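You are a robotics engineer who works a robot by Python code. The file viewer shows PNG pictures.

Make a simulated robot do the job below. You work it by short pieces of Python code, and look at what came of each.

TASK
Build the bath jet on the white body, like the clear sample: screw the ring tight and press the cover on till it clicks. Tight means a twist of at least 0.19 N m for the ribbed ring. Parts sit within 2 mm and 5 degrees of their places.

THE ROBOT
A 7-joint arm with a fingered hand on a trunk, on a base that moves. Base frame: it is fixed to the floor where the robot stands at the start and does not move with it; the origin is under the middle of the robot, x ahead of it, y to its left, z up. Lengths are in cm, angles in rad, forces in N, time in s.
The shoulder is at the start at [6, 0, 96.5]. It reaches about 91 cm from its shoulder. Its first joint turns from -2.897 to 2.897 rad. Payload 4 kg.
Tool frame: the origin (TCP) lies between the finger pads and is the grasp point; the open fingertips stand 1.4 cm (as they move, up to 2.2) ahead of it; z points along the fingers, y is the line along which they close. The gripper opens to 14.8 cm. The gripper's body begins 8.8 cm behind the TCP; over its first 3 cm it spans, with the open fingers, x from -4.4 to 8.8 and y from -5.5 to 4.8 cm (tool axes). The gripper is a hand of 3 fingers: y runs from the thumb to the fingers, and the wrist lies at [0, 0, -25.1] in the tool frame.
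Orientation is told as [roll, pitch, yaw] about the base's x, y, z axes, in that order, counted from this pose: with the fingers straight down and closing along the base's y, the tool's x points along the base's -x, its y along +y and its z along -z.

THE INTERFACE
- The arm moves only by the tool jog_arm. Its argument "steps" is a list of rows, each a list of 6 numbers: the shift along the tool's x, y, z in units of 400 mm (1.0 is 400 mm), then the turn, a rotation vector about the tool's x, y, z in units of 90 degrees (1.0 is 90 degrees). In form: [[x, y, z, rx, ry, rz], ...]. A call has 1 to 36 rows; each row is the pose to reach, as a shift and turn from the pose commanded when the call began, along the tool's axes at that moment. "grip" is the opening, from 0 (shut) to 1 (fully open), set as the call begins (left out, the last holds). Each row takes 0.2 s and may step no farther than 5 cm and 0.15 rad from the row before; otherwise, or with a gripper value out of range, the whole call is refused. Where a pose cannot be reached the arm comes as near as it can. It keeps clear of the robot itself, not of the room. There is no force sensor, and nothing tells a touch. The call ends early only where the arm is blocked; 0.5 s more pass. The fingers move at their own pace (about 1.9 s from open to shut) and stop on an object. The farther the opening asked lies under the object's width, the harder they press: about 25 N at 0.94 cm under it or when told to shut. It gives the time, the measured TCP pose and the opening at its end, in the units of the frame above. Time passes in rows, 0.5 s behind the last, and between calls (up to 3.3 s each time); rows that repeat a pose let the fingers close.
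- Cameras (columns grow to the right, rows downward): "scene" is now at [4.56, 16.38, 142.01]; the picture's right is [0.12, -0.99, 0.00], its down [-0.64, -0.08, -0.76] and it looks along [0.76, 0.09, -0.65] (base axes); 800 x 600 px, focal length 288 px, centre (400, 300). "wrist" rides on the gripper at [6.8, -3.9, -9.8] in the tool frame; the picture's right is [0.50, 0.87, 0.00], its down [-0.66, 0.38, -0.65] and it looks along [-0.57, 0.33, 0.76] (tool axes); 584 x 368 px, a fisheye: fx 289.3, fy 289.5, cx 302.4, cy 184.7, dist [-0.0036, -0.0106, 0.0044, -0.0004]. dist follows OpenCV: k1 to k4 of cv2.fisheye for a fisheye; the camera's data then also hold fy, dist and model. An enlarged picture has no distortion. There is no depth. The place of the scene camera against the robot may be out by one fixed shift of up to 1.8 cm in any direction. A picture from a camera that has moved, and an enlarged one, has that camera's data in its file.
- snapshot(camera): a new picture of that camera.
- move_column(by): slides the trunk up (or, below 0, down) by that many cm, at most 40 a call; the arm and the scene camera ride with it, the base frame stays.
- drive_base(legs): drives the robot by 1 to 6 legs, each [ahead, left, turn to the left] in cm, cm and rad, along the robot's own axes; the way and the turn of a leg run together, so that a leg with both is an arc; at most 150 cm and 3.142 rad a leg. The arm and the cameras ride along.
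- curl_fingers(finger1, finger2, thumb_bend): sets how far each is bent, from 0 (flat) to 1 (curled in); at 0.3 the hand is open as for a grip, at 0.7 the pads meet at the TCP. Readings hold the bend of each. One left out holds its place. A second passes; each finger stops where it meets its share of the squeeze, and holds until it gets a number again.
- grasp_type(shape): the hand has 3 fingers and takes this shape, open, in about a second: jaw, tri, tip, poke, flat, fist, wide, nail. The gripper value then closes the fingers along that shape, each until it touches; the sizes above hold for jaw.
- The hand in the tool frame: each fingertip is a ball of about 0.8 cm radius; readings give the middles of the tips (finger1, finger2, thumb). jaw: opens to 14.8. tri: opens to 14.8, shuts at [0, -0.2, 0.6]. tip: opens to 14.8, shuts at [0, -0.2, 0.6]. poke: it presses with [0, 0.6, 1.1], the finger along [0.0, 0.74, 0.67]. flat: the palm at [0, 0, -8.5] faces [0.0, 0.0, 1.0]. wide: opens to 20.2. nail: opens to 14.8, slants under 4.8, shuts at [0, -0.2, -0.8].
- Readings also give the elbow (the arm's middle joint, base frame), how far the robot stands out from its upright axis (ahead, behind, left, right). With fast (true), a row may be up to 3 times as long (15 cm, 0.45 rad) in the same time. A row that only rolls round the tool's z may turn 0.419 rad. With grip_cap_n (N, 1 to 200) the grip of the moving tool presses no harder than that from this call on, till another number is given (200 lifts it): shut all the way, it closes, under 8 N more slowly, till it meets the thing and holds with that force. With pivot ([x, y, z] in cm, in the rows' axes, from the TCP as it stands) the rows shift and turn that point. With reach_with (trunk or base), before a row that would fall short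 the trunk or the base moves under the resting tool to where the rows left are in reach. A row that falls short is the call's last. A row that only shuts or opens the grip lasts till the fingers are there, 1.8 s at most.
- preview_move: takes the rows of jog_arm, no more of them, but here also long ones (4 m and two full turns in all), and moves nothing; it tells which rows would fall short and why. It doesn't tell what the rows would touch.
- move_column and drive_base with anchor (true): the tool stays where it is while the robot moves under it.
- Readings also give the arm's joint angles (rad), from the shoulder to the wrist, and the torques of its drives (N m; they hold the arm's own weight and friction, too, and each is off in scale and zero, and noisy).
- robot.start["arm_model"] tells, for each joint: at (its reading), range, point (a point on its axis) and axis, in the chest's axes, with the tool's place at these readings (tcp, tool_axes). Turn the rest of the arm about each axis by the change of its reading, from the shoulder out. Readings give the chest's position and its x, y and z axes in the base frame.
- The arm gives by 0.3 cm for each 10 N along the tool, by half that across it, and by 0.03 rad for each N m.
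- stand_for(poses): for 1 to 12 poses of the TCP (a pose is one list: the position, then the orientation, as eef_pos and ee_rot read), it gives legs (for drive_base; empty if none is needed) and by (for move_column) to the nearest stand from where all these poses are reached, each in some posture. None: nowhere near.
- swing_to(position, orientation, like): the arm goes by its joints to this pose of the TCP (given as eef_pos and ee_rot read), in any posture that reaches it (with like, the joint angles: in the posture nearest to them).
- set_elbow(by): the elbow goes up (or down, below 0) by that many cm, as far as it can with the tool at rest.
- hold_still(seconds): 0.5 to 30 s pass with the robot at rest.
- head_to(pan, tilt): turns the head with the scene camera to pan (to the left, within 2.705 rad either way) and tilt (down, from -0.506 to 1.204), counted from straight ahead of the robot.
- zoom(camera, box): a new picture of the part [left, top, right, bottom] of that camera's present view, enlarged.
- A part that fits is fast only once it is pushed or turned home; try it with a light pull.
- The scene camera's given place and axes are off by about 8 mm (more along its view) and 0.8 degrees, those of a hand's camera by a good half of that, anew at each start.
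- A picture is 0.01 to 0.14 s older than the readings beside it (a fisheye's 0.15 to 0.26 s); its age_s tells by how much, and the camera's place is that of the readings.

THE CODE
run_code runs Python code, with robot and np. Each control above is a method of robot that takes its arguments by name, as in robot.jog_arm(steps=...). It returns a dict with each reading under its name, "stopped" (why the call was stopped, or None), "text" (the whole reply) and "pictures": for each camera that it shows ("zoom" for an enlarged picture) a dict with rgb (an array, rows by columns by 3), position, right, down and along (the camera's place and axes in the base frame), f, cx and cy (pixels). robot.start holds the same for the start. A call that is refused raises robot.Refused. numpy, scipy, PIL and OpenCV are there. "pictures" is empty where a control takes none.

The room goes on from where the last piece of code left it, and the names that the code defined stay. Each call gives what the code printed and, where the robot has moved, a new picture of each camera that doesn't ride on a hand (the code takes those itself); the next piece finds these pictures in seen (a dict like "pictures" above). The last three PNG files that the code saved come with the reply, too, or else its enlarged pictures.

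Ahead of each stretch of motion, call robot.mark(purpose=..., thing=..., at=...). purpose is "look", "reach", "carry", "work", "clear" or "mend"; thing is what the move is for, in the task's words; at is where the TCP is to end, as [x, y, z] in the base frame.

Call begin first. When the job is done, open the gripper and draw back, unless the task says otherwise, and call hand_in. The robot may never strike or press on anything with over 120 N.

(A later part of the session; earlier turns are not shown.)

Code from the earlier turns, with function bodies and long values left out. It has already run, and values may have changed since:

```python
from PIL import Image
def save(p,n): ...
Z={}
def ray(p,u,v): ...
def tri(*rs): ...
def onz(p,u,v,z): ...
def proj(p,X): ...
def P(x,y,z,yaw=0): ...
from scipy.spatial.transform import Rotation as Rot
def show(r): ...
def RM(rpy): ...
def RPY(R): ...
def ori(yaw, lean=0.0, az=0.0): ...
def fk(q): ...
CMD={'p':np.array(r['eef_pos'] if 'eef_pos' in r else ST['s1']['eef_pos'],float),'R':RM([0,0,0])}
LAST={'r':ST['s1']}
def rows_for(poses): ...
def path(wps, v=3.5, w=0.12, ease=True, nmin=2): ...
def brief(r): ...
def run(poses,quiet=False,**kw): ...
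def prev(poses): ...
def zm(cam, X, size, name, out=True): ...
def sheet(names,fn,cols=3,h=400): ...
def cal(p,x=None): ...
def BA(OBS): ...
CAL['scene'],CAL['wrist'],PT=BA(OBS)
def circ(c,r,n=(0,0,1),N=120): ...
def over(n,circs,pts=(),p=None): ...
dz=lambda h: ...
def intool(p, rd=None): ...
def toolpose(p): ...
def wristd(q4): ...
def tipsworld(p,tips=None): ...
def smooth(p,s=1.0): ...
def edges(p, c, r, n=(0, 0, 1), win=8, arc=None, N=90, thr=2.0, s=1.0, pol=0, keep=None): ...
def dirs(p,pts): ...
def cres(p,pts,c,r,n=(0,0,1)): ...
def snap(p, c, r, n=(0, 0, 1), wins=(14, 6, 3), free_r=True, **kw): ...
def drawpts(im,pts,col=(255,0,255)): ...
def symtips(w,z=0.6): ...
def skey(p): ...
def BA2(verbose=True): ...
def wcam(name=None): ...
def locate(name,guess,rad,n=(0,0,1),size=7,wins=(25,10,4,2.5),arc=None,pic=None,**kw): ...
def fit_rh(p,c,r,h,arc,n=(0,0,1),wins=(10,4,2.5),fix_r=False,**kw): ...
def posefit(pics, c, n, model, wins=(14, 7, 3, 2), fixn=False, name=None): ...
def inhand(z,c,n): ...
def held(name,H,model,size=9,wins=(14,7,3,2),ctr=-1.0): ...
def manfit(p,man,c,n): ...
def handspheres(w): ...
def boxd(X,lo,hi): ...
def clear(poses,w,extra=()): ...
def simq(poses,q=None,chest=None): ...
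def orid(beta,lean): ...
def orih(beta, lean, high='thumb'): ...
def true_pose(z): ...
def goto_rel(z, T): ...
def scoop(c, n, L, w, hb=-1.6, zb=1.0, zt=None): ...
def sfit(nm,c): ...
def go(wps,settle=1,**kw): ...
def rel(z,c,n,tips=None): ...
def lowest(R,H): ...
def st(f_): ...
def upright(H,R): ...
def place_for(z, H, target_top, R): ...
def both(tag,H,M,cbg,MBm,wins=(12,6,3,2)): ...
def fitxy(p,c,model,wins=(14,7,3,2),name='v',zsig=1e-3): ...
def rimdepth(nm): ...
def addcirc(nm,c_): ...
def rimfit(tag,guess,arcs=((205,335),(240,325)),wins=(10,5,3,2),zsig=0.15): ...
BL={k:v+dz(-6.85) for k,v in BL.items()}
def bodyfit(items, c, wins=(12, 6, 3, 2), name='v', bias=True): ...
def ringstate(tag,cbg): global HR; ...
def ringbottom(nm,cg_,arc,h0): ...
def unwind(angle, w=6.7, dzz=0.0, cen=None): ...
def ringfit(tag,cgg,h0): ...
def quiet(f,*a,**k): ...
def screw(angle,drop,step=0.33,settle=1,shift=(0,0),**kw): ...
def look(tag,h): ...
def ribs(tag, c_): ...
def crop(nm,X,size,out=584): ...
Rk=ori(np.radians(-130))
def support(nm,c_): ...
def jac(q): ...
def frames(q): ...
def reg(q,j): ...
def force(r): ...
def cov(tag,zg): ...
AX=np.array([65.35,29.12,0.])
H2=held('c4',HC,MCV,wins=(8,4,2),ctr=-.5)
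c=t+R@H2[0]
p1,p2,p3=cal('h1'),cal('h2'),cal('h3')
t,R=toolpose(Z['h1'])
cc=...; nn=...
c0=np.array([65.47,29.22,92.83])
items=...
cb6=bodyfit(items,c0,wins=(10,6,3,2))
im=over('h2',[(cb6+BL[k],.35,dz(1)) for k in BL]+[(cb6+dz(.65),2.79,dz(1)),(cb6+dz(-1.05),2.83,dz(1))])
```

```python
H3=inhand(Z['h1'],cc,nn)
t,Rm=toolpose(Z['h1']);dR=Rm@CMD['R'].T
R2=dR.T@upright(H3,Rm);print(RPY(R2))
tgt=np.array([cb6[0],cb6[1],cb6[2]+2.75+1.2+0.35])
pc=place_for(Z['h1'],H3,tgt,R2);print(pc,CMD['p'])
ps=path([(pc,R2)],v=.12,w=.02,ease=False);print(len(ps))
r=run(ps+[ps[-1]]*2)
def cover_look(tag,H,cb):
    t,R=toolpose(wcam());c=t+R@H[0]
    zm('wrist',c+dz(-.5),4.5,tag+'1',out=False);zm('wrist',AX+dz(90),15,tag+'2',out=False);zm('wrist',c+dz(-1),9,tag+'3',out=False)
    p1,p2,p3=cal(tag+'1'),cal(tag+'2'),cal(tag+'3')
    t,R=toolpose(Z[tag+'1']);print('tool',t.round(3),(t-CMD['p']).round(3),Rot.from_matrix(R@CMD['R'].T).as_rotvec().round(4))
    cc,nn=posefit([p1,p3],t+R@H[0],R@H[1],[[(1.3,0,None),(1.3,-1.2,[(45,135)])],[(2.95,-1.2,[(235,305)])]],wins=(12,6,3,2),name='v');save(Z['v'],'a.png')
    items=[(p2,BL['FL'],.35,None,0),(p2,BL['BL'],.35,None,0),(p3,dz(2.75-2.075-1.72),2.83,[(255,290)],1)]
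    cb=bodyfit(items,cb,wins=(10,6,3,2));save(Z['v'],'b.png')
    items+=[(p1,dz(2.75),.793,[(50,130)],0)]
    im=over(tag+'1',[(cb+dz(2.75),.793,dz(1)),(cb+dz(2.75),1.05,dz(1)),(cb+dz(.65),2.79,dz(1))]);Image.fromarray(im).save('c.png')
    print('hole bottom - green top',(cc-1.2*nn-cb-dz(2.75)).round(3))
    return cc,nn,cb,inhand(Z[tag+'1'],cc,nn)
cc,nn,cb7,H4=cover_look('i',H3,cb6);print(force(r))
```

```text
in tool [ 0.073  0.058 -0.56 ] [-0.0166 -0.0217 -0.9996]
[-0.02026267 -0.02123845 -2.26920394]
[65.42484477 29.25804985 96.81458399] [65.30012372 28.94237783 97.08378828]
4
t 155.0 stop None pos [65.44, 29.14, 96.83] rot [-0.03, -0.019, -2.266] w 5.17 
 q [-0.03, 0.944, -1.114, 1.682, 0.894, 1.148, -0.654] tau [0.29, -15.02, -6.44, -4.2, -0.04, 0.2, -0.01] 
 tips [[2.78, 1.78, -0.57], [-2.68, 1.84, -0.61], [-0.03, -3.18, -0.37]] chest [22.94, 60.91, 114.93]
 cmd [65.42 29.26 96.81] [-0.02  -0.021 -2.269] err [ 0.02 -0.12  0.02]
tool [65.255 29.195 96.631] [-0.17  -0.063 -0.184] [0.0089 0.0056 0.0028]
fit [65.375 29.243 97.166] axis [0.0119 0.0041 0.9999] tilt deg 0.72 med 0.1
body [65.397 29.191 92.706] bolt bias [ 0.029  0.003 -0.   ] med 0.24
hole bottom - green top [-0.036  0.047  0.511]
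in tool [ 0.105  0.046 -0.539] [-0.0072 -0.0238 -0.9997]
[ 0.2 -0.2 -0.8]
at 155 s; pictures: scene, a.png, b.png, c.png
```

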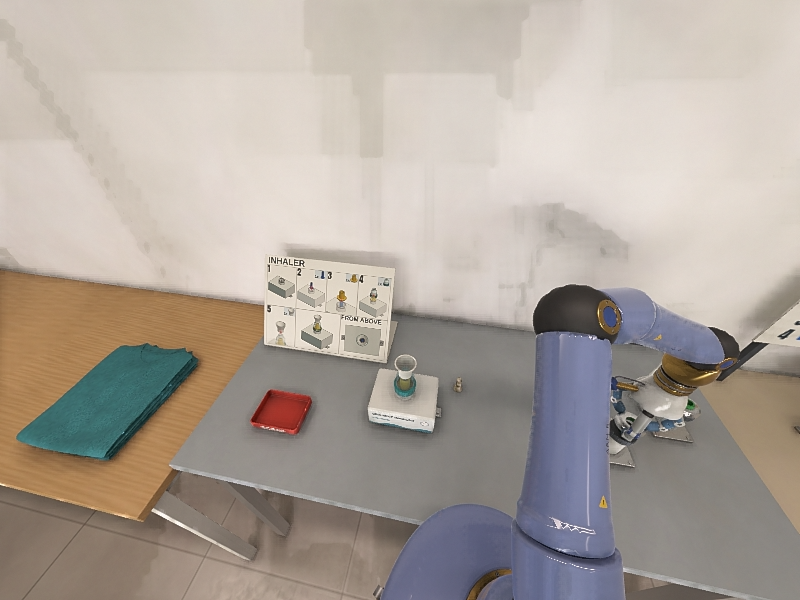

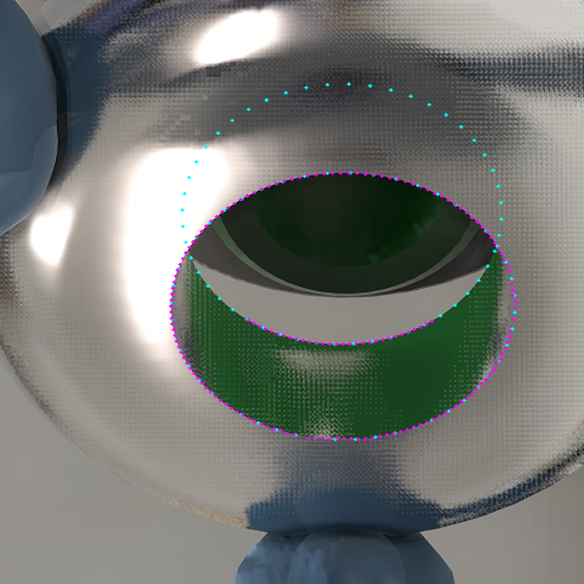

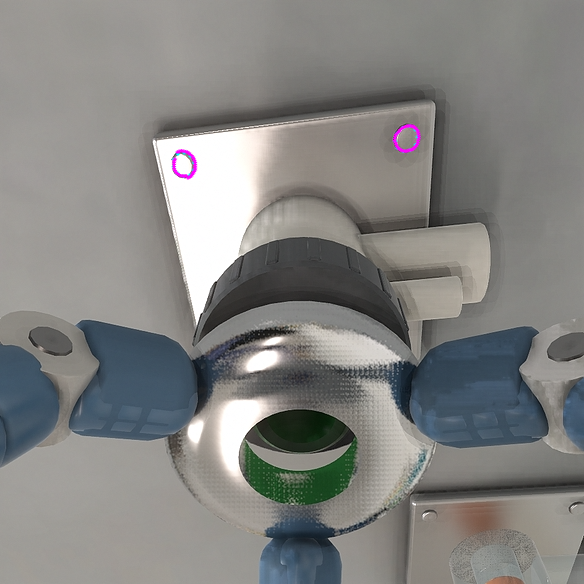

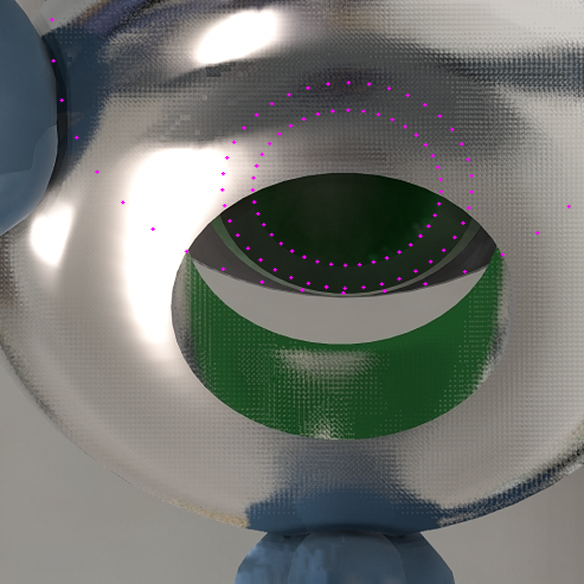

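```python
pc2=CMD['p']+np.array([0.03,-0.04,-1.75])
ps=path([(pc2,CMD['R'])],v=.3,ease=False);print(len(ps))
r=run(ps+[ps[-1]]);print(force(r))
t,R=toolpose(wcam());c=t+R@H4[0]
zm('wrist',c+dz(-.5),4.5,'j1');zm('wrist',c+dz(-1),9,'j3')
```

```text
6
t 156.5 stop None pos [65.4, 29.06, 94.96] rot [-0.03, -0.019, -2.266] w 5.18 
 q [-0.021, 0.974, -1.096, 1.686, 0.923, 1.127, -0.667] tau [0.04, -15.58, -6.37, -3.71, 0.12, 0.06, -0.04] 
 tips [[2.78, 1.78, -0.57], [-2.68, 1.84, -0.61], [-0.03, -3.18, -0.37]] chest [22.86, 60.86, 114.86]
 cmd [65.45 29.22 95.06] [-0.02  -0.021 -2.269] err [-0.05 -0.16 -0.1 ]
[-0.4 -0.   0.2]
at 157 s; pictures: scene, j1.png, j3.png
```

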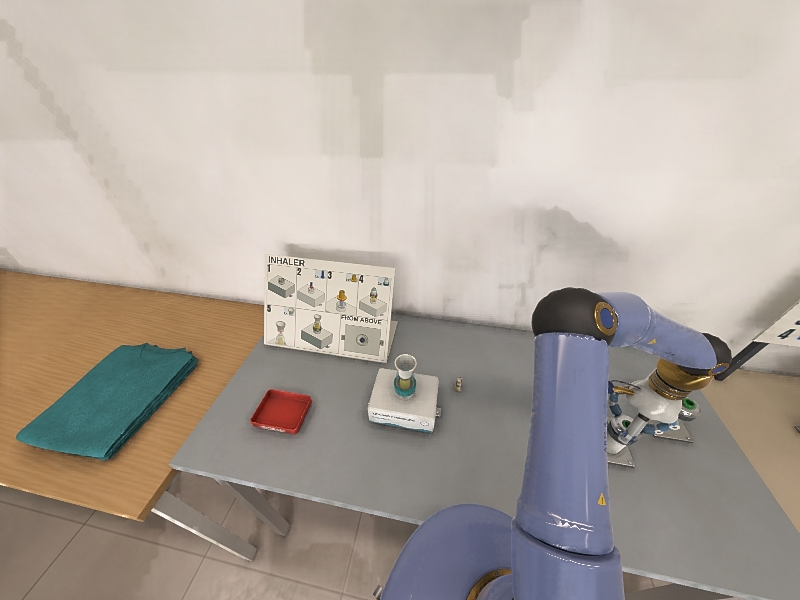

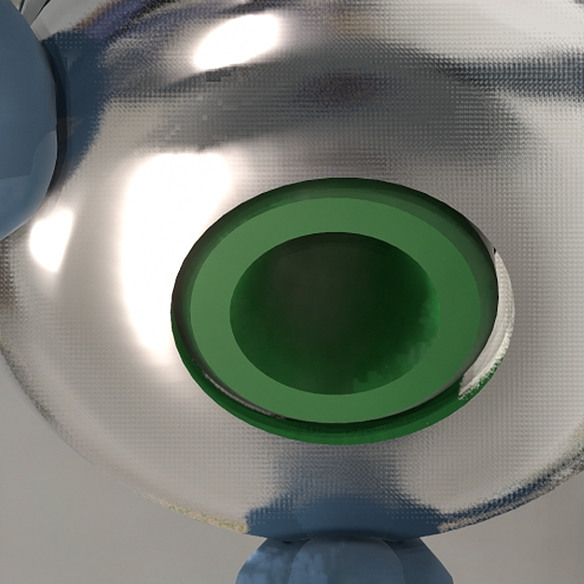

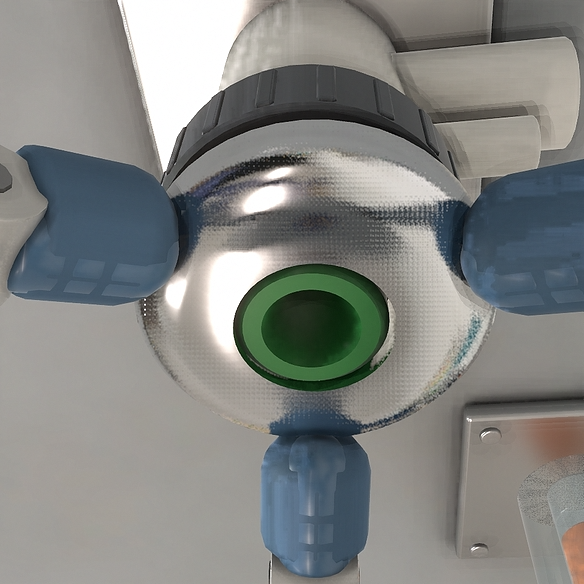

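```python
def cov_fit(tag,cguess,gguess,arc=None,wins=(10,5,2.5)):
    p1,p3=cal(tag+'1'),cal(tag+'3')
    cg_,_=posefit([p1],gguess,dz(1),[[(0.793,0,None,1)]],fixn=True,wins=(20,8,3,2),name='v');save(Z['v'],'a.png')
    cc,nn=posefit([p3,p1],cguess,dz(1),[[(2.95,-1.2,[(235,305)])],[(1.3,0,arc,1)]],wins=wins,name='v');save(Z['v'],'b.png')
    print('cover top - green top',(cc-cg_).round(3));return cc,nn,cg_
t,R=toolpose(Z['j1']);c=t+R@H4[0]
cc,nn,cg_=cov_fit('j',c,c+np.array([-.05,0,0]));H5=inhand(Z['j1'],cc,nn)
```

```text
fit [65.586 29.371 95.425] axis [0. 0. 1.] tilt deg 0.0 med 0.24
fit [65.633 29.311 95.406] axis [0.0118 0.005  0.9999] tilt deg 0.73 med 0.14
cover top - green top [ 0.047 -0.06  -0.019]
in tool [ 0.117  0.033 -0.551] [-0.0074 -0.0238 -0.9997]
at 157 s; pictures: a.png, b.png
```

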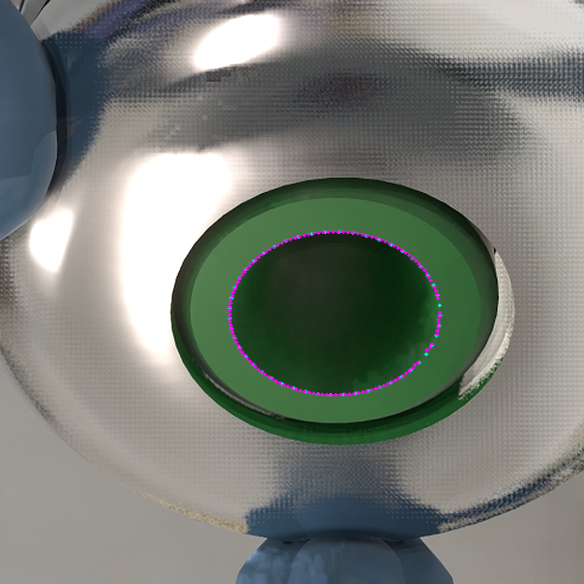

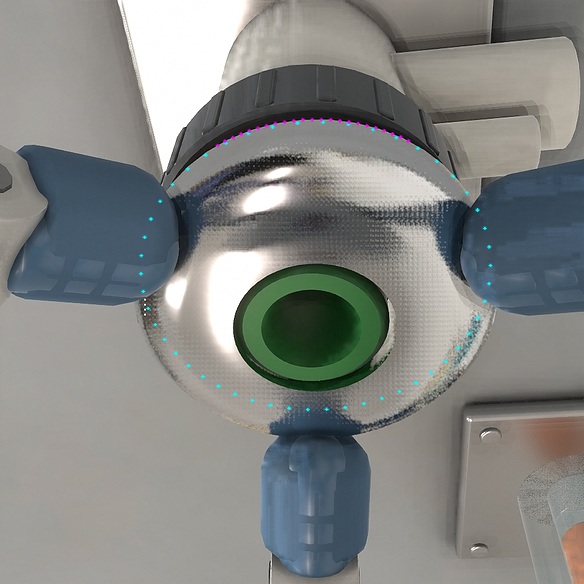

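```python
pc3=CMD['p']+np.array([-0.04,0.05,-1.0])
ps=path([(pc3,CMD['R'])],v=.25,ease=False)
r=run(ps+[ps[-1]]);print(force(r))
def cov_look(tag,H,dg):
    t,R=toolpose(wcam());c=t+R@H[0]
    zm('wrist',c+dz(0),5,tag+'1',out=False);zm('wrist',c+dz(-1),9,tag+'3',out=False)
    return c
c=cov_look('k',H5,0);save(Z['k1'],'c.png')
t,R=toolpose(Z['k1']);tj=toolpose(Z['j1'])[0];print(t-tj)
cc,nn,cgk=cov_fit('k',c,c+np.array([0,0,.8]),arc=[(170,10)]);H6=inhand(Z['k1'],cc,nn)
```

```text
t 157.9 stop None pos [65.31, 29.16, 94.25] rot [-0.025, -0.015, -2.266] w 5.18 
 q [-0.017, 0.977, -1.082, 1.698, 0.934, 1.105, -0.681] tau [-0.55, -12.51, -2.33, -2.26, 0.29, 0.66, 0.06] 
 tips [[2.78, 1.78, -0.57], [-2.79, 1.8, -0.57], [-0.03, -3.18, -0.37]] chest [22.82, 60.86, 114.87]
 cmd [65.41 29.27 94.06] [-0.02  -0.021 -2.269] err [-0.1  -0.11  0.19]
[-0.6 -2.5  9.6]
[-0.18719747 -0.01179666 -0.61149471]
fit [65.475 29.344 95.63 ] axis [0. 0. 1.] tilt deg 0.0 med 0.08
fit [65.448 29.359 94.927] axis [-0.0131 -0.0038  0.9999] tilt deg 0.78 med 0.22
cover top - green top [-0.027  0.015 -0.703]
in tool [ 0.163 -0.004 -0.682] [-0.0278 -0.0332 -0.9991]
at 158 s; pictures: scene, c.png, a.png, b.png
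```

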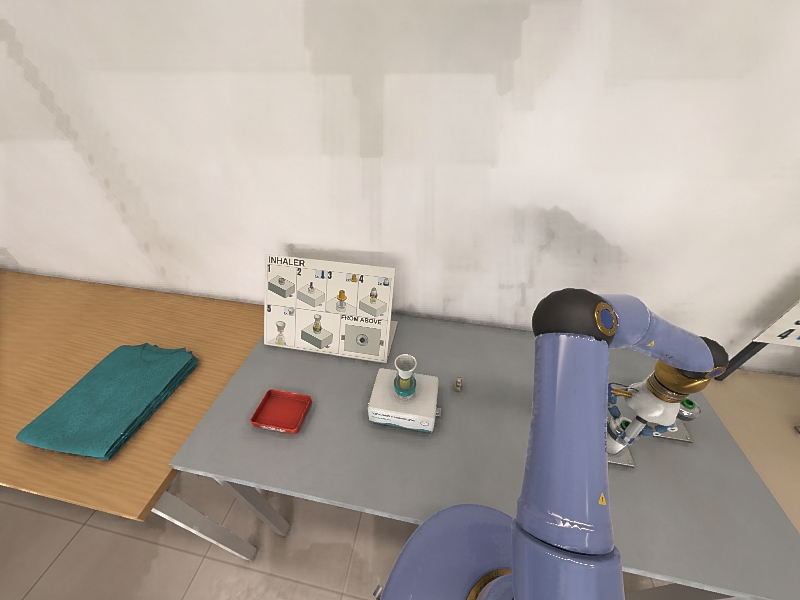

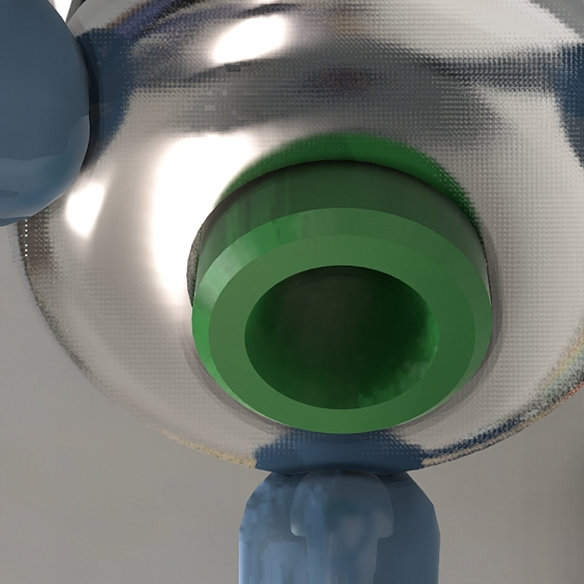

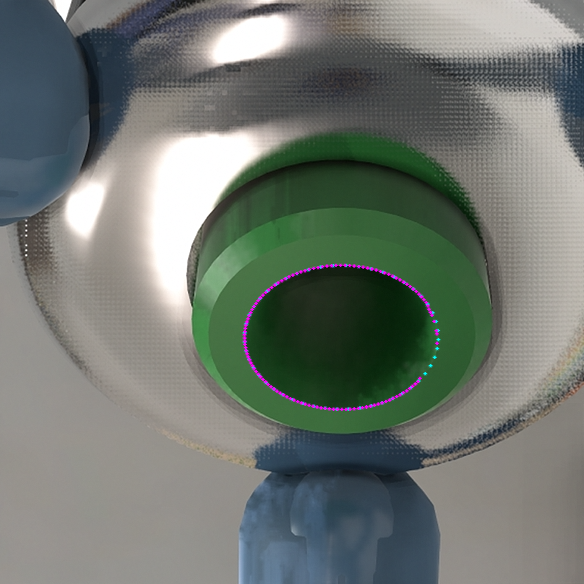

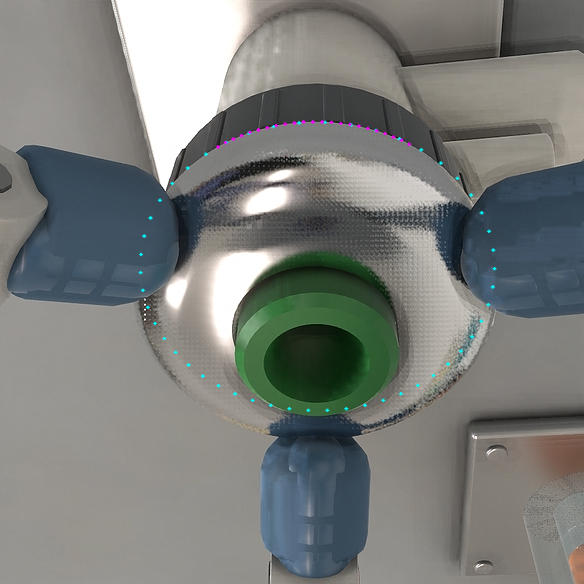

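```python
robot.mark(purpose='work',thing='cover',at=[65.3,29.16,94.05])
def ginfo(tag):
    c=cov_look(tag,H5,0);p1,p3=cal(tag+'1'),cal(tag+'3');t,R=toolpose(Z[tag+'1'])
    cg_,_=quiet(posefit,[p1],c+dz(.85),dz(1),[[(0.793,0,None,1)]],fixn=True,wins=(24,10,4,2),name='v')
    # cover on the green axis: height from the near edge of its hole and from its foot
    r1,h1,pt1=quiet(fit_rh,p1,cg_,1.3,-.8,[(235,305)],fix_r=True,wins=(16,6,2.5),pol=1)
    r2,h2,pt2=quiet(fit_rh,p3,cg_,2.95,-2.0,[(240,300)],fix_r=True,wins=(12,5,2.5),pol=-1)
    im=p1['rgb'].copy();drawpts(im,pt1);drawpts(im,proj(p1,circ(cg_,.793,dz(1),50)),(0,255,255));im3=p3['rgb'].copy();drawpts(im3,pt2)
    sheet([im,im3],tag+'.png',cols=2,h=584)
    print(tag,'green in tool',(R.T@(cg_-t)).round(3),'hole edge h',round(h1,3),'foot h',round(h2,3),'force',force(LAST['r']))
    return cg_
ginfo('k')
ps=path([(CMD['p']+dz(-.5),CMD['R'])],v=.25,ease=False)
r=run(ps+[ps[-1]]);ginfo('l')
```

```text
fit [65.475 29.345 95.632] axis [0. 0. 1.] tilt deg 0.0 med 0.08
r 1.3 h -0.713 rms 1.0 25
r 2.95 h -1.935 rms 0.59 22
k green in tool [ 0.158  0.008 -1.388] hole edge h -0.713 foot h -1.935 force [-0.6 -2.5  9.6]
t 158.8 stop None pos [65.42, 29.06, 94.23] rot [-0.023, -0.017, -2.262] w 5.02 
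 q [-0.014, 0.979, -1.077, 1.696, 0.935, 1.1, -0.681] tau [0.24, -7.39, 1.26, 0.43, -0.05, 1.01, 0.28] 
 tips [[2.74, 1.79, -0.72], [-2.78, 1.69, -0.72], [0.0, -3.26, -0.34]] chest [22.99, 60.85, 114.88]
 cmd [65.41 29.27 93.56] [-0.02  -0.021 -2.269] err [ 0.01 -0.21  0.67]
fit [65.654 29.327 95.536] axis [0. 0. 1.] tilt deg 0.0 med 0.08
r 1.3 h -0.719 rms 1.01 25
r 2.95 h -1.952 rms 0.64 22
l green in tool [ 0.137  0.04  -1.459] hole edge h -0.719 foot h -1.952 force [ 1.4 -3.2 22.1]
at 159 s; pictures: scene, k.png, l.png
```

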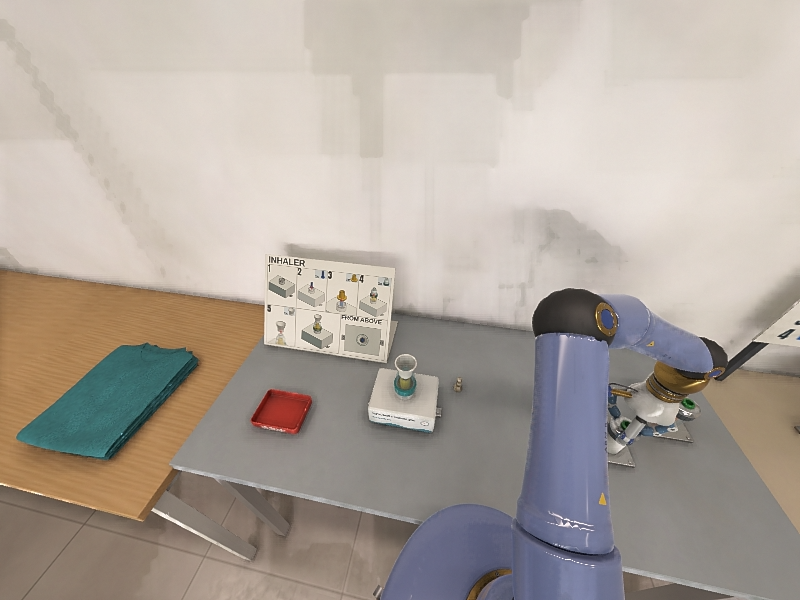

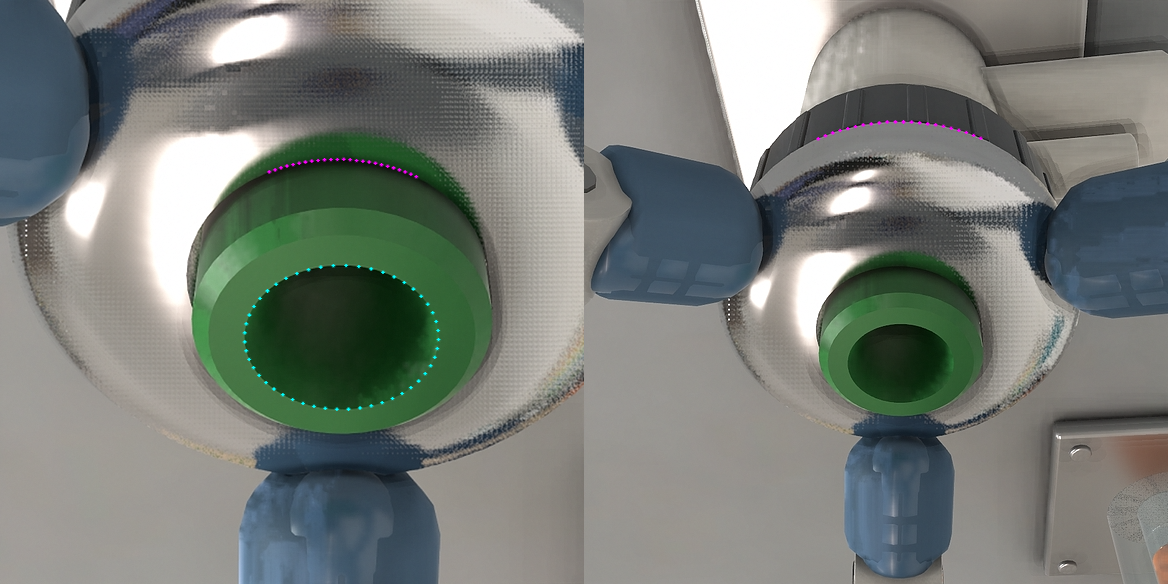

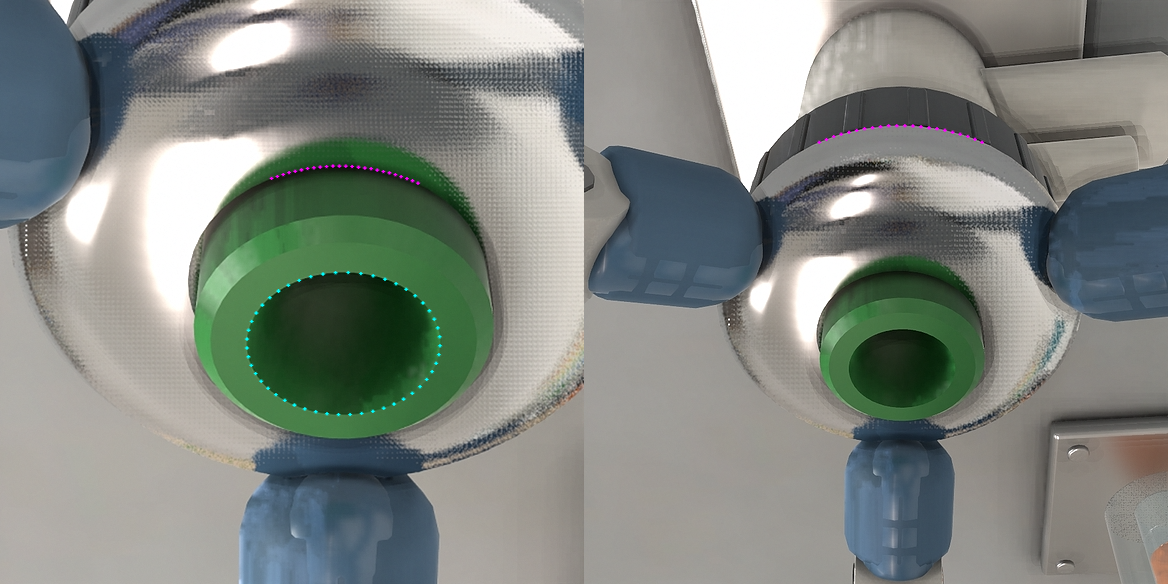

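```python
ps=path([(CMD['p']+dz(-.5),CMD['R'])],v=.25,ease=False)
r=run(ps+[ps[-1]]);ginfo('m')
```

```text
t 159.6 stop None pos [65.49, 29.14, 94.04] rot [-0.025, -0.02, -2.263] w 4.93 
 q [-0.012, 0.984, -1.073, 1.689, 0.934, 1.101, -0.677] tau [0.26, -4.1, 3.45, 2.27, -0.17, 0.66, 0.18] 
 tips [[2.71, 1.78, -0.78], [-2.9, 1.7, -0.82], [-0.02, -3.37, -0.45]] chest [22.84, 60.87, 114.78]
 cmd [65.41 29.27 93.06] [-0.02  -0.021 -2.269] err [ 0.08 -0.13  0.98]
fit [65.624 29.25  95.577] axis [0. 0. 1.] tilt deg 0.0 med 0.07
r 1.3 h -0.719 rms 1.08 25
r 2.95 h -1.952 rms 0.67 22
m green in tool [ 0.068 -0.085 -1.646] hole edge h -0.719 foot h -1.952 force [ 1.9 -2.3 31.7]
at 160 s; pictures: scene, m.png
```

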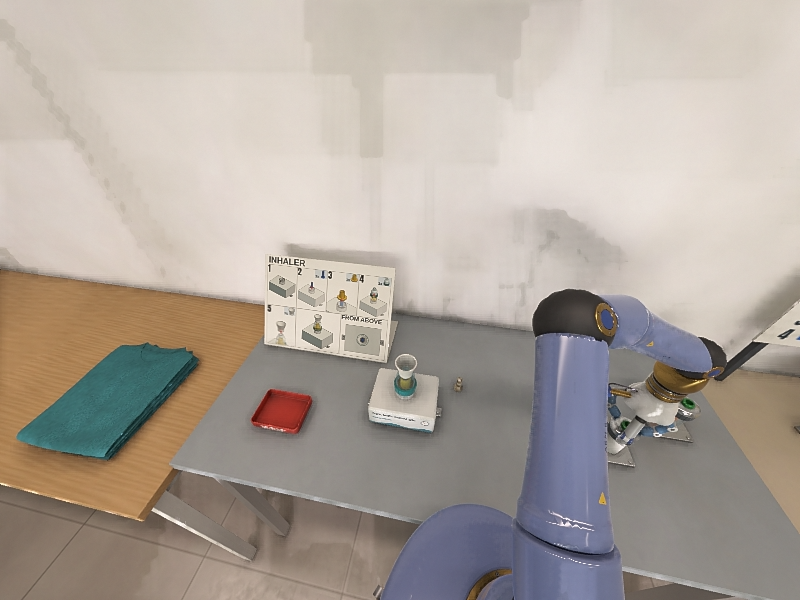

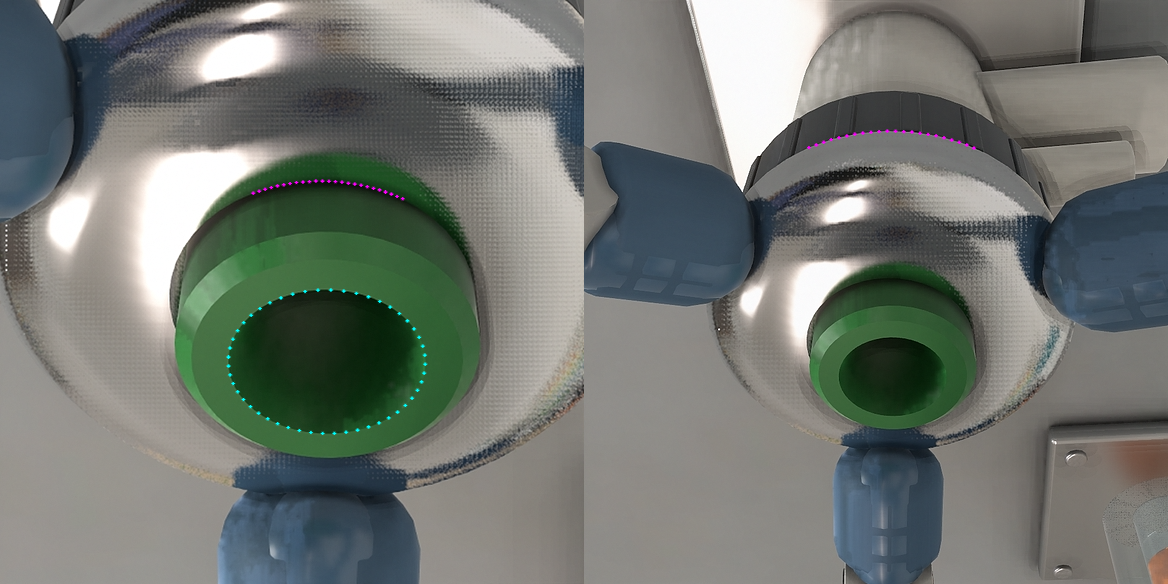

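```python
W=wcam('w');save(W,'w.png')
print(PT['sample'])
zs=zm('wrist',np.array([73.5,11.7,94.3]),8,'smp')
print([k for k in Z])
```

```text
[73.43325296 11.60135962 95.65883546]
['a', 's', 'w', 'g', 's2', 'c', 'l', 'o', 'w1', 'w2', 'w3', 'b1', 'b2', 'b3', 'b4', 's1_s_body', 's1_w_body', 's1_s_ring', 's1_w_ring', 's1_s_green', 's1_w_green', 's1_s_orange', 's1_w_orange', 's1_s_cover', 's1_w_cover', 's1_s_sample', 's1_w_sample', 's2_w', 'col', 'col2', 'tmp', 'f1', 'hand', 'S0', 'W0', 's3_s_body', 's3_w_body', 's3_s_ring', 's3_w_ring', 's3_s_green', 's3_w_green', 's3_s_orange', 's3_w_orange', 's3_s_cover', 's3_w_cover', 's3_s_sample', 's3_w_sample', 's3_w', 's4_w', 's4_w_orange', 's4_s_orange', 's4_tip0', 's4_tip1', 's4_tip2', 's5_o', 's5_o_im', 's6_o', 's6_o_im', 's7_o', 's7_o_im', 'v', 's8_o', 's8_s', 's9_o', 's10_o', 's11_o', 'd1', 'd1w', 's12w', 's12_o', 's12_o_im', 's12_b', 's12_b_im', 's13_o', 's14_o', 's15_o', 's16_o', 's16_r', 's16_r_im', 's17w', 's17_s', 's17_o', 's18w', 's18_s', 's18_o', 's19_o', 's19_r', 's19_r_im', 's19_s', 's20_o', 's20_s', 's21_o', 's22_o', 's22_s', 's23_o', 's24_o', 's24_s', 's25_o', 's25_s', 's26_o', 's27_o', 's28_o', 's29_o', 's29_b', 's29_s', 's30_o', 's30_b', 's31_o', 's31_b', 's32_b', 'edge', 's33_s', 's34_s', 's34w', 's34_g', 's34_g_im', 's34_r', 's35_g', 's36_g', 's37_g', 's37_b', 's37_s', 's38_g', 's38_b', 's38_bb', 's39_g', 's39_b', 's40_g', 's41_g', 's42_r', 's43_r', 's44_r', 's45_r', 's45_b', 's46_r', 's46_b', 's47', 's48', 's49', 's49_s', 's50', 's51', 's52', 's53', 's54', 's55', 's56', 's57', 's58', 's59_0', 's59_1', 's60', 's60_c', 's61', 's62_c', 's63_c', 's64_c', 's65_c', 's66w', 's66_t0', 's66_t1', 's66_t2', 's66_c', 's67_c', 's68_c', 's69_c', 's70_c', 's70w', 's70_s', 'c3', 'c4', 'h1', 'h2', 'h3', 'i1', 'i2', 'i3', 'j1', 'j3',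 'k1', 'k3', 'l1', 'l3', 'm1', 'm3', 'smp']
at 160 s; pictures: w.png, smp.png
```

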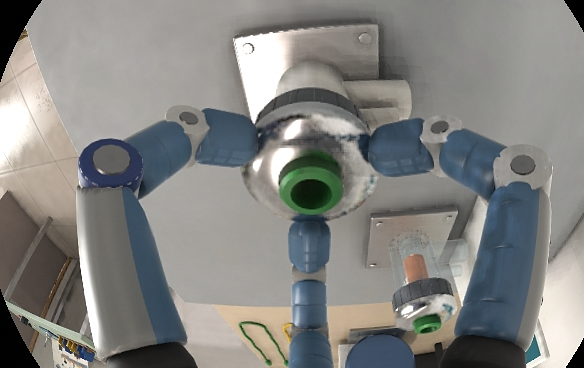

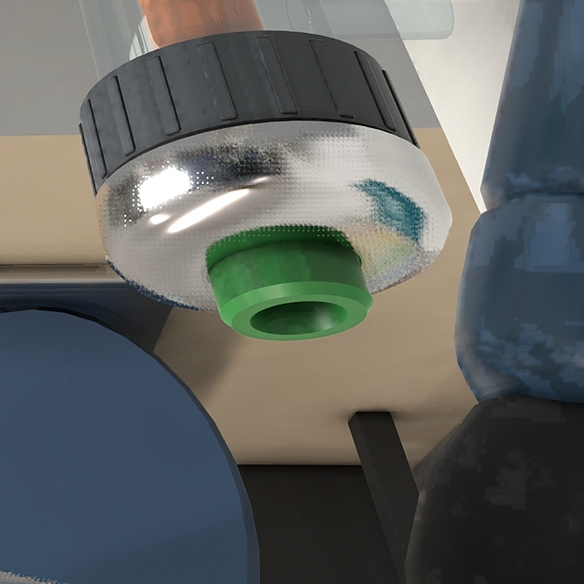

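```python
ps_=cal('smp')
# first guess: ray through the green hole's centre in the picture, at the green top's height
def ray_(p,u,v):
    d=p['right']*(u-p['cx'])/p['f']+p['down']*(v-p['cy'])/p['f']+p['along'];return d/np.linalg.norm(d)
d=ray_(ps_,298,318);g0=ps_['position']+d*(95.58-ps_['position'][2])/d[2];print(g0)
gs,_=posefit([ps_],g0,dz(1),[[(0.793,0,None,1)]],fixn=True,wins=(8,4,2),name='v');save(Z['v'],'a.png')
zz=zm('wrist',gs+dz(-.5),4,'smp1',out=False);pp=cal('smp1')
gs2,_=posefit([pp],gs,dz(1),[[(0.793,0,None,1)]],fixn=True,wins=(8,4,2),name='v')
r1,h1,pt1=fit_rh(pp,gs2,1.3,-.8,[(225,295)],fix_r=True,wins=(14,6,2.5),pol=1)
im=Z['v']['rgb'].copy();drawpts(im,pt1);Image.fromarray(im).save('b.png')
r2,h2,pt2=fit_rh(ps_,gs2,2.95,-2.0,[(230,290)],fix_r=True,wins=(12,5,2.5),pol=-1)
r3,h3,pt3=fit_rh(ps_,gs2,2.83,-3.8,[(235,285)],fix_r=True,wins=(12,5,2.5),pol=1)
im=ps_['rgb'].copy();drawpts(im,pt2);drawpts(im,pt3);drawpts(im,proj(ps_,circ(gs2+dz(h2),2.95,dz(1),60)),(0,255,255));Image.fromarray(im).save('c.png')
print('own');pm=cal('m3');cgm=np.array([65.624,29.25,95.577])
fit_rh(pm,cgm,2.83,-3.8,[(250,290)],fix_r=True,wins=(12,5,2.5),pol=1);None
```

```text
[73.45661935 11.78141249 95.58      ]
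fit [73.483 11.707 95.563] axis [0. 0. 1.] tilt deg 0.0 med 0.08
fit [73.467 11.765 95.578] axis [0. 0. 1.] tilt deg 0.0 med 0.1
r 1.3 h -0.775 rms 0.19 12
r 2.95 h -2.053 rms 0.04 12
r 2.83 h -3.764 rms 0.04 10
own
r 2.83 h -3.677 rms 0.47 15
at 160 s; pictures: a.png, b.png, c.png
```

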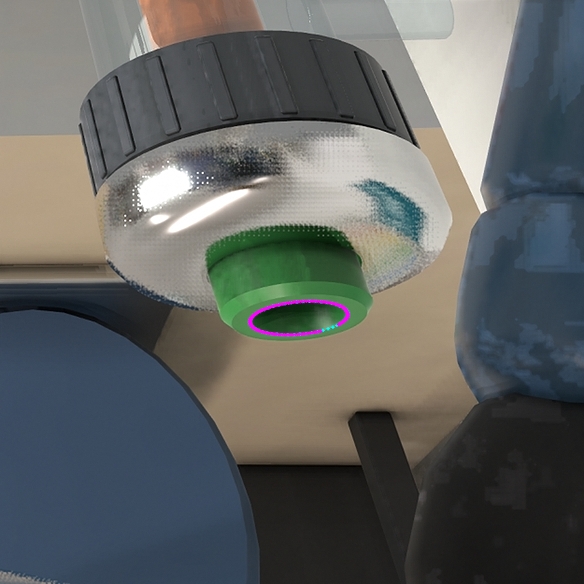

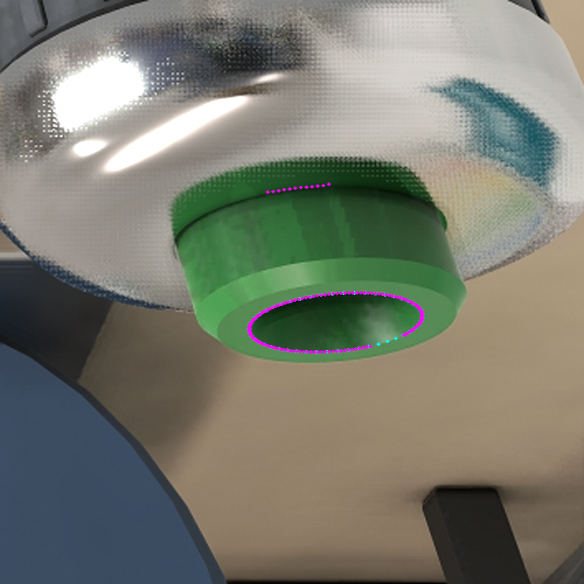

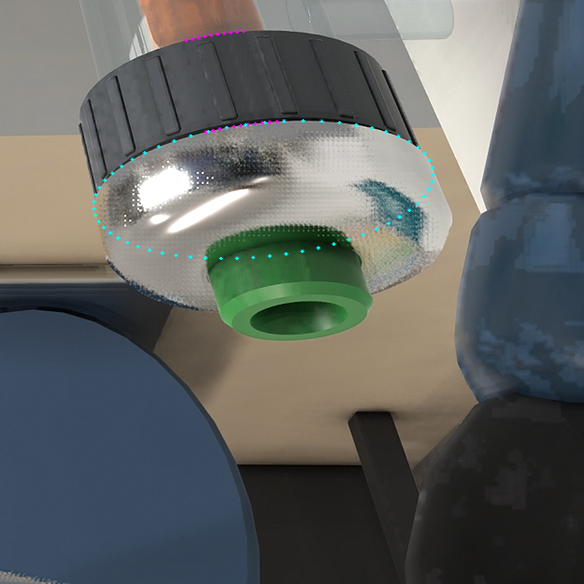

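```python
pq=CMD['p'].copy();pq[2]=94.6
ps=path([(pq,CMD['R'])],v=.4,ease=False)
r=run(ps+[ps[-1]]*2);ginfo('n')
```

```text
t 160.9 stop None pos [65.46, 29.22, 94.33] rot [-0.031, -0.017, -2.266] w 5.07 
 q [-0.019, 0.99, -1.093, 1.691, 0.942, 1.121, -0.682] tau [0.24, -16.12, -7.36, -3.29, -0.32, 0.96, 0.01] 
 tips [[2.73, 1.76, -0.68], [-2.85, 1.71, -0.57], [-0.01, -3.2, -0.39]] chest [22.88, 60.81, 114.9]
 cmd [65.41 29.27 94.6 ] [-0.02  -0.021 -2.269] err [ 0.05 -0.05 -0.27]
fit [65.601 29.361 95.691] axis [0. 0. 1.] tilt deg 0.0 med 0.06
r 1.3 h -0.718 rms 1.17 23
r 2.95 h -1.941 rms 0.62 22
n green in tool [ 0.102 -0.084 -1.443] hole edge h -0.718 foot h -1.941 force [ 2.1 -2.6 -4.5]
at 161 s; pictures: scene, n.png
```

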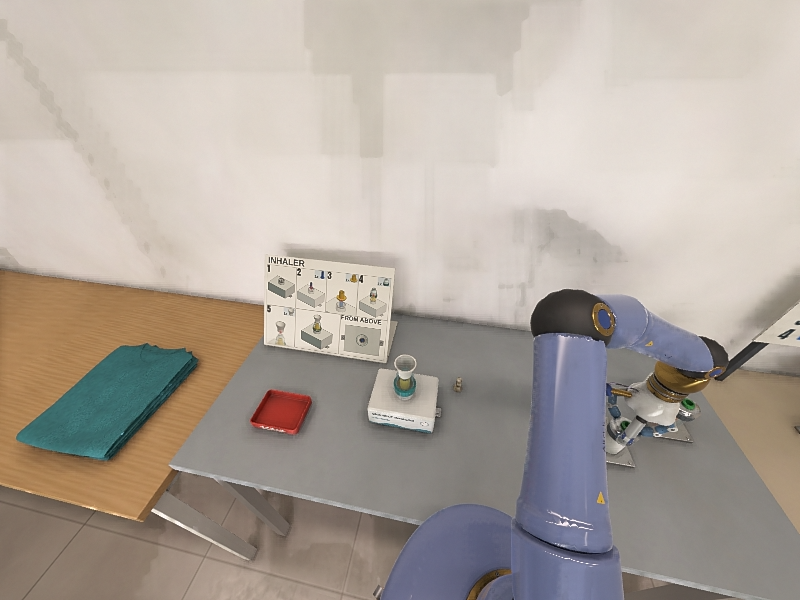

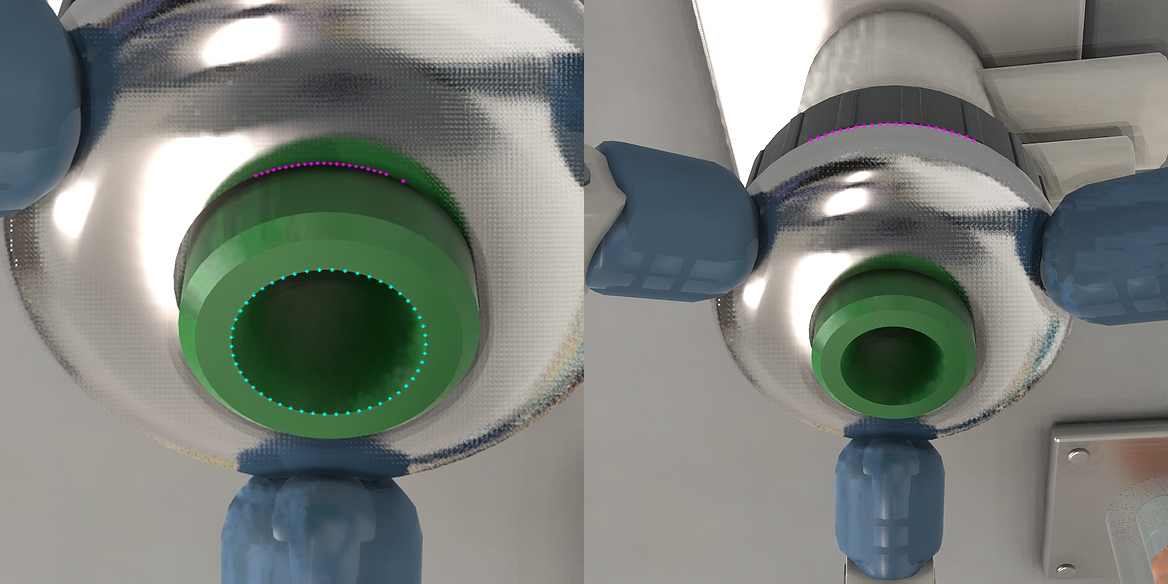

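```python
pq=CMD['p']+np.array([0.04,-0.05,0.2])
ps=path([(pq,CMD['R'])],v=.4,ease=False)
r=run(ps+[ps[-1]]);ginfo('o')
```

```text
t 161.7 stop None pos [65.46, 28.98, 94.27] rot [-0.033, -0.017, -2.266] w 5.13 
 q [-0.017, 0.99, -1.093, 1.688, 0.941, 1.122, -0.681] tau [0.91, -18.13, -9.92, -4.42, -0.41, 0.36, 0.12] 
 tips [[2.72, 1.64, -0.63], [-2.78, 1.57, -0.56], [-0.01, -3.22, -0.29]] chest [22.9, 60.83, 114.91]
 cmd [65.45 29.22 94.8 ] [-0.02  -0.021 -2.269] err [ 0.01 -0.24 -0.53]
fit [65.485 29.359 95.693] axis [0. 0. 1.] tilt deg 0.0 med 0.06
r 1.3 h -0.712 rms 1.15 24
r 2.95 h -1.941 rms 0.65 22
o green in tool [ 0.097 -0.114 -1.363] hole edge h -0.712 foot h -1.941 force [  1.9  -0.1 -10. ]
at 162 s; pictures: scene, o.png
```

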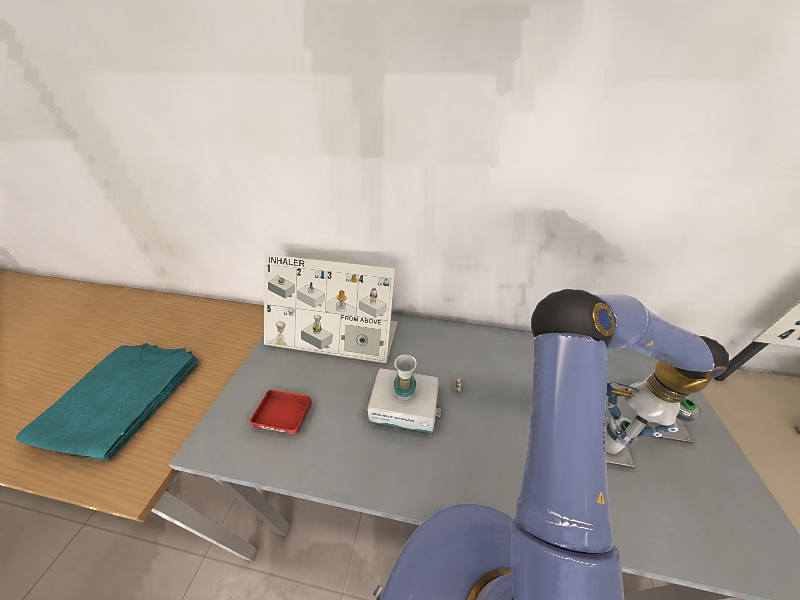

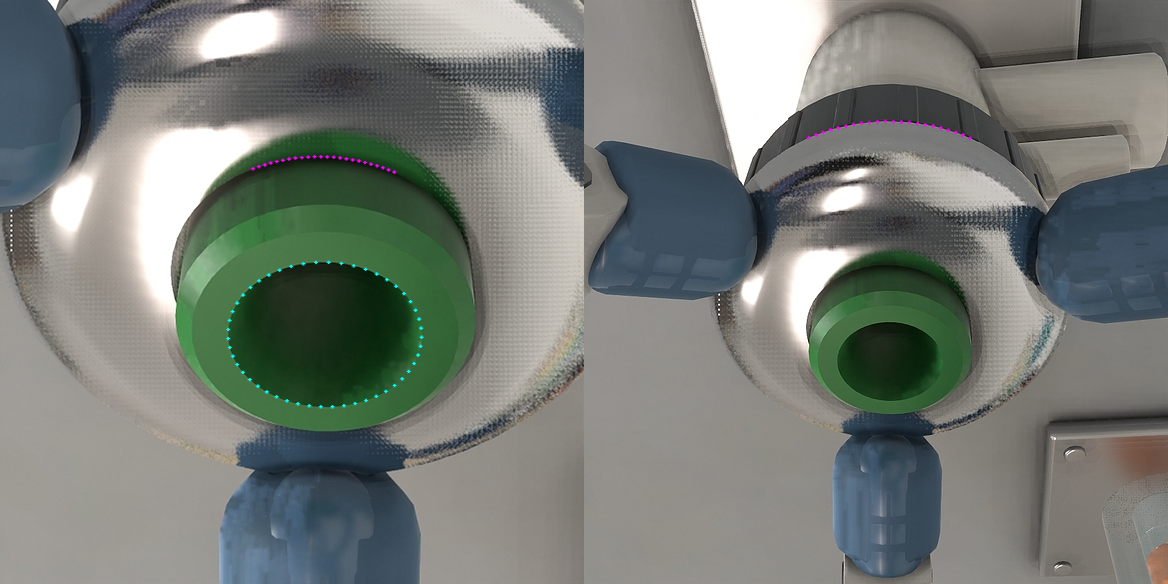

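```python
pe=np.array([61.,50.,103.])
robot.mark(purpose='clear',thing='cover',at=pe.tolist())
p1_=CMD['p'].copy();p1_[2]=94.45
Rc=CMD['R'].copy()
hold=[(p1_,Rc)]*4
sv=dict(CMD);CMD['p']=p1_
ps=path([(p1_+dz(4.5),Rc),(np.array([64.3,34.,101.8]),Rk),(pe,Rk)],v=2.6)
CMD.update(sv)
poses=hold+ps+[ps[-1]]
for p_,R_ in ps: print(p_.round(1),end=' ')
print(clear(ps[2:],9.5))
r=run(poses,grip=0.62)
W=wcam('w');save(W,'w.png')
zm('wrist',np.array([65.4,29.2,93.5]),8,'fin_w');zm('wrist',np.array([73.45,11.7,93.5]),8,'fin_s')
```

```text
[65.5 29.2 95.4] [65.5 29.2 97.4] [65.4 29.3 99.3] [ 65.   31.  100.8] [ 64.4  33.6 101.7] [ 63.9  35.7 102.1] [ 63.4  37.9 102.3] [ 63.   40.1 102.6] [ 62.5  42.4 102.8] [ 62.   44.8 102.9] [ 61.5  47.2 103. ] [ 61.2  49.1 103. ] [ 61.  50. 103.] {'sign': 14.8, 'sample': 9.9, 'body': 5.4, 'table': 12.6, 'wall': 30.2, 'cover': 15.1, 'ring': 24.8, 'beige': 20.1, 'inh': 21.8, 'port': 6.7, 'fun': 19.2}
t 165.8 stop None pos [61.04, 49.96, 102.93] rot [-0.002, 0.001, -2.267] w 9.2 
 q [-0.904, 0.663, -1.538, 2.203, 0.78, 1.07, -0.384] tau [0.57, -8.59, -4.63, -4.41, 0.05, 0.2, -0.04] 
 tips [[4.68, 2.74, 0.61], [-4.69, 2.68, 0.56], [-0.02, -5.44, 0.65]] chest [22.84, 60.92, 114.91]
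 cmd [ 61.  50. 103.] [ 0.     0.    -2.269] err [ 0.04 -0.04 -0.07]
at 166 s; pictures: scene, w.png, fin_w.png, fin_s.png
```

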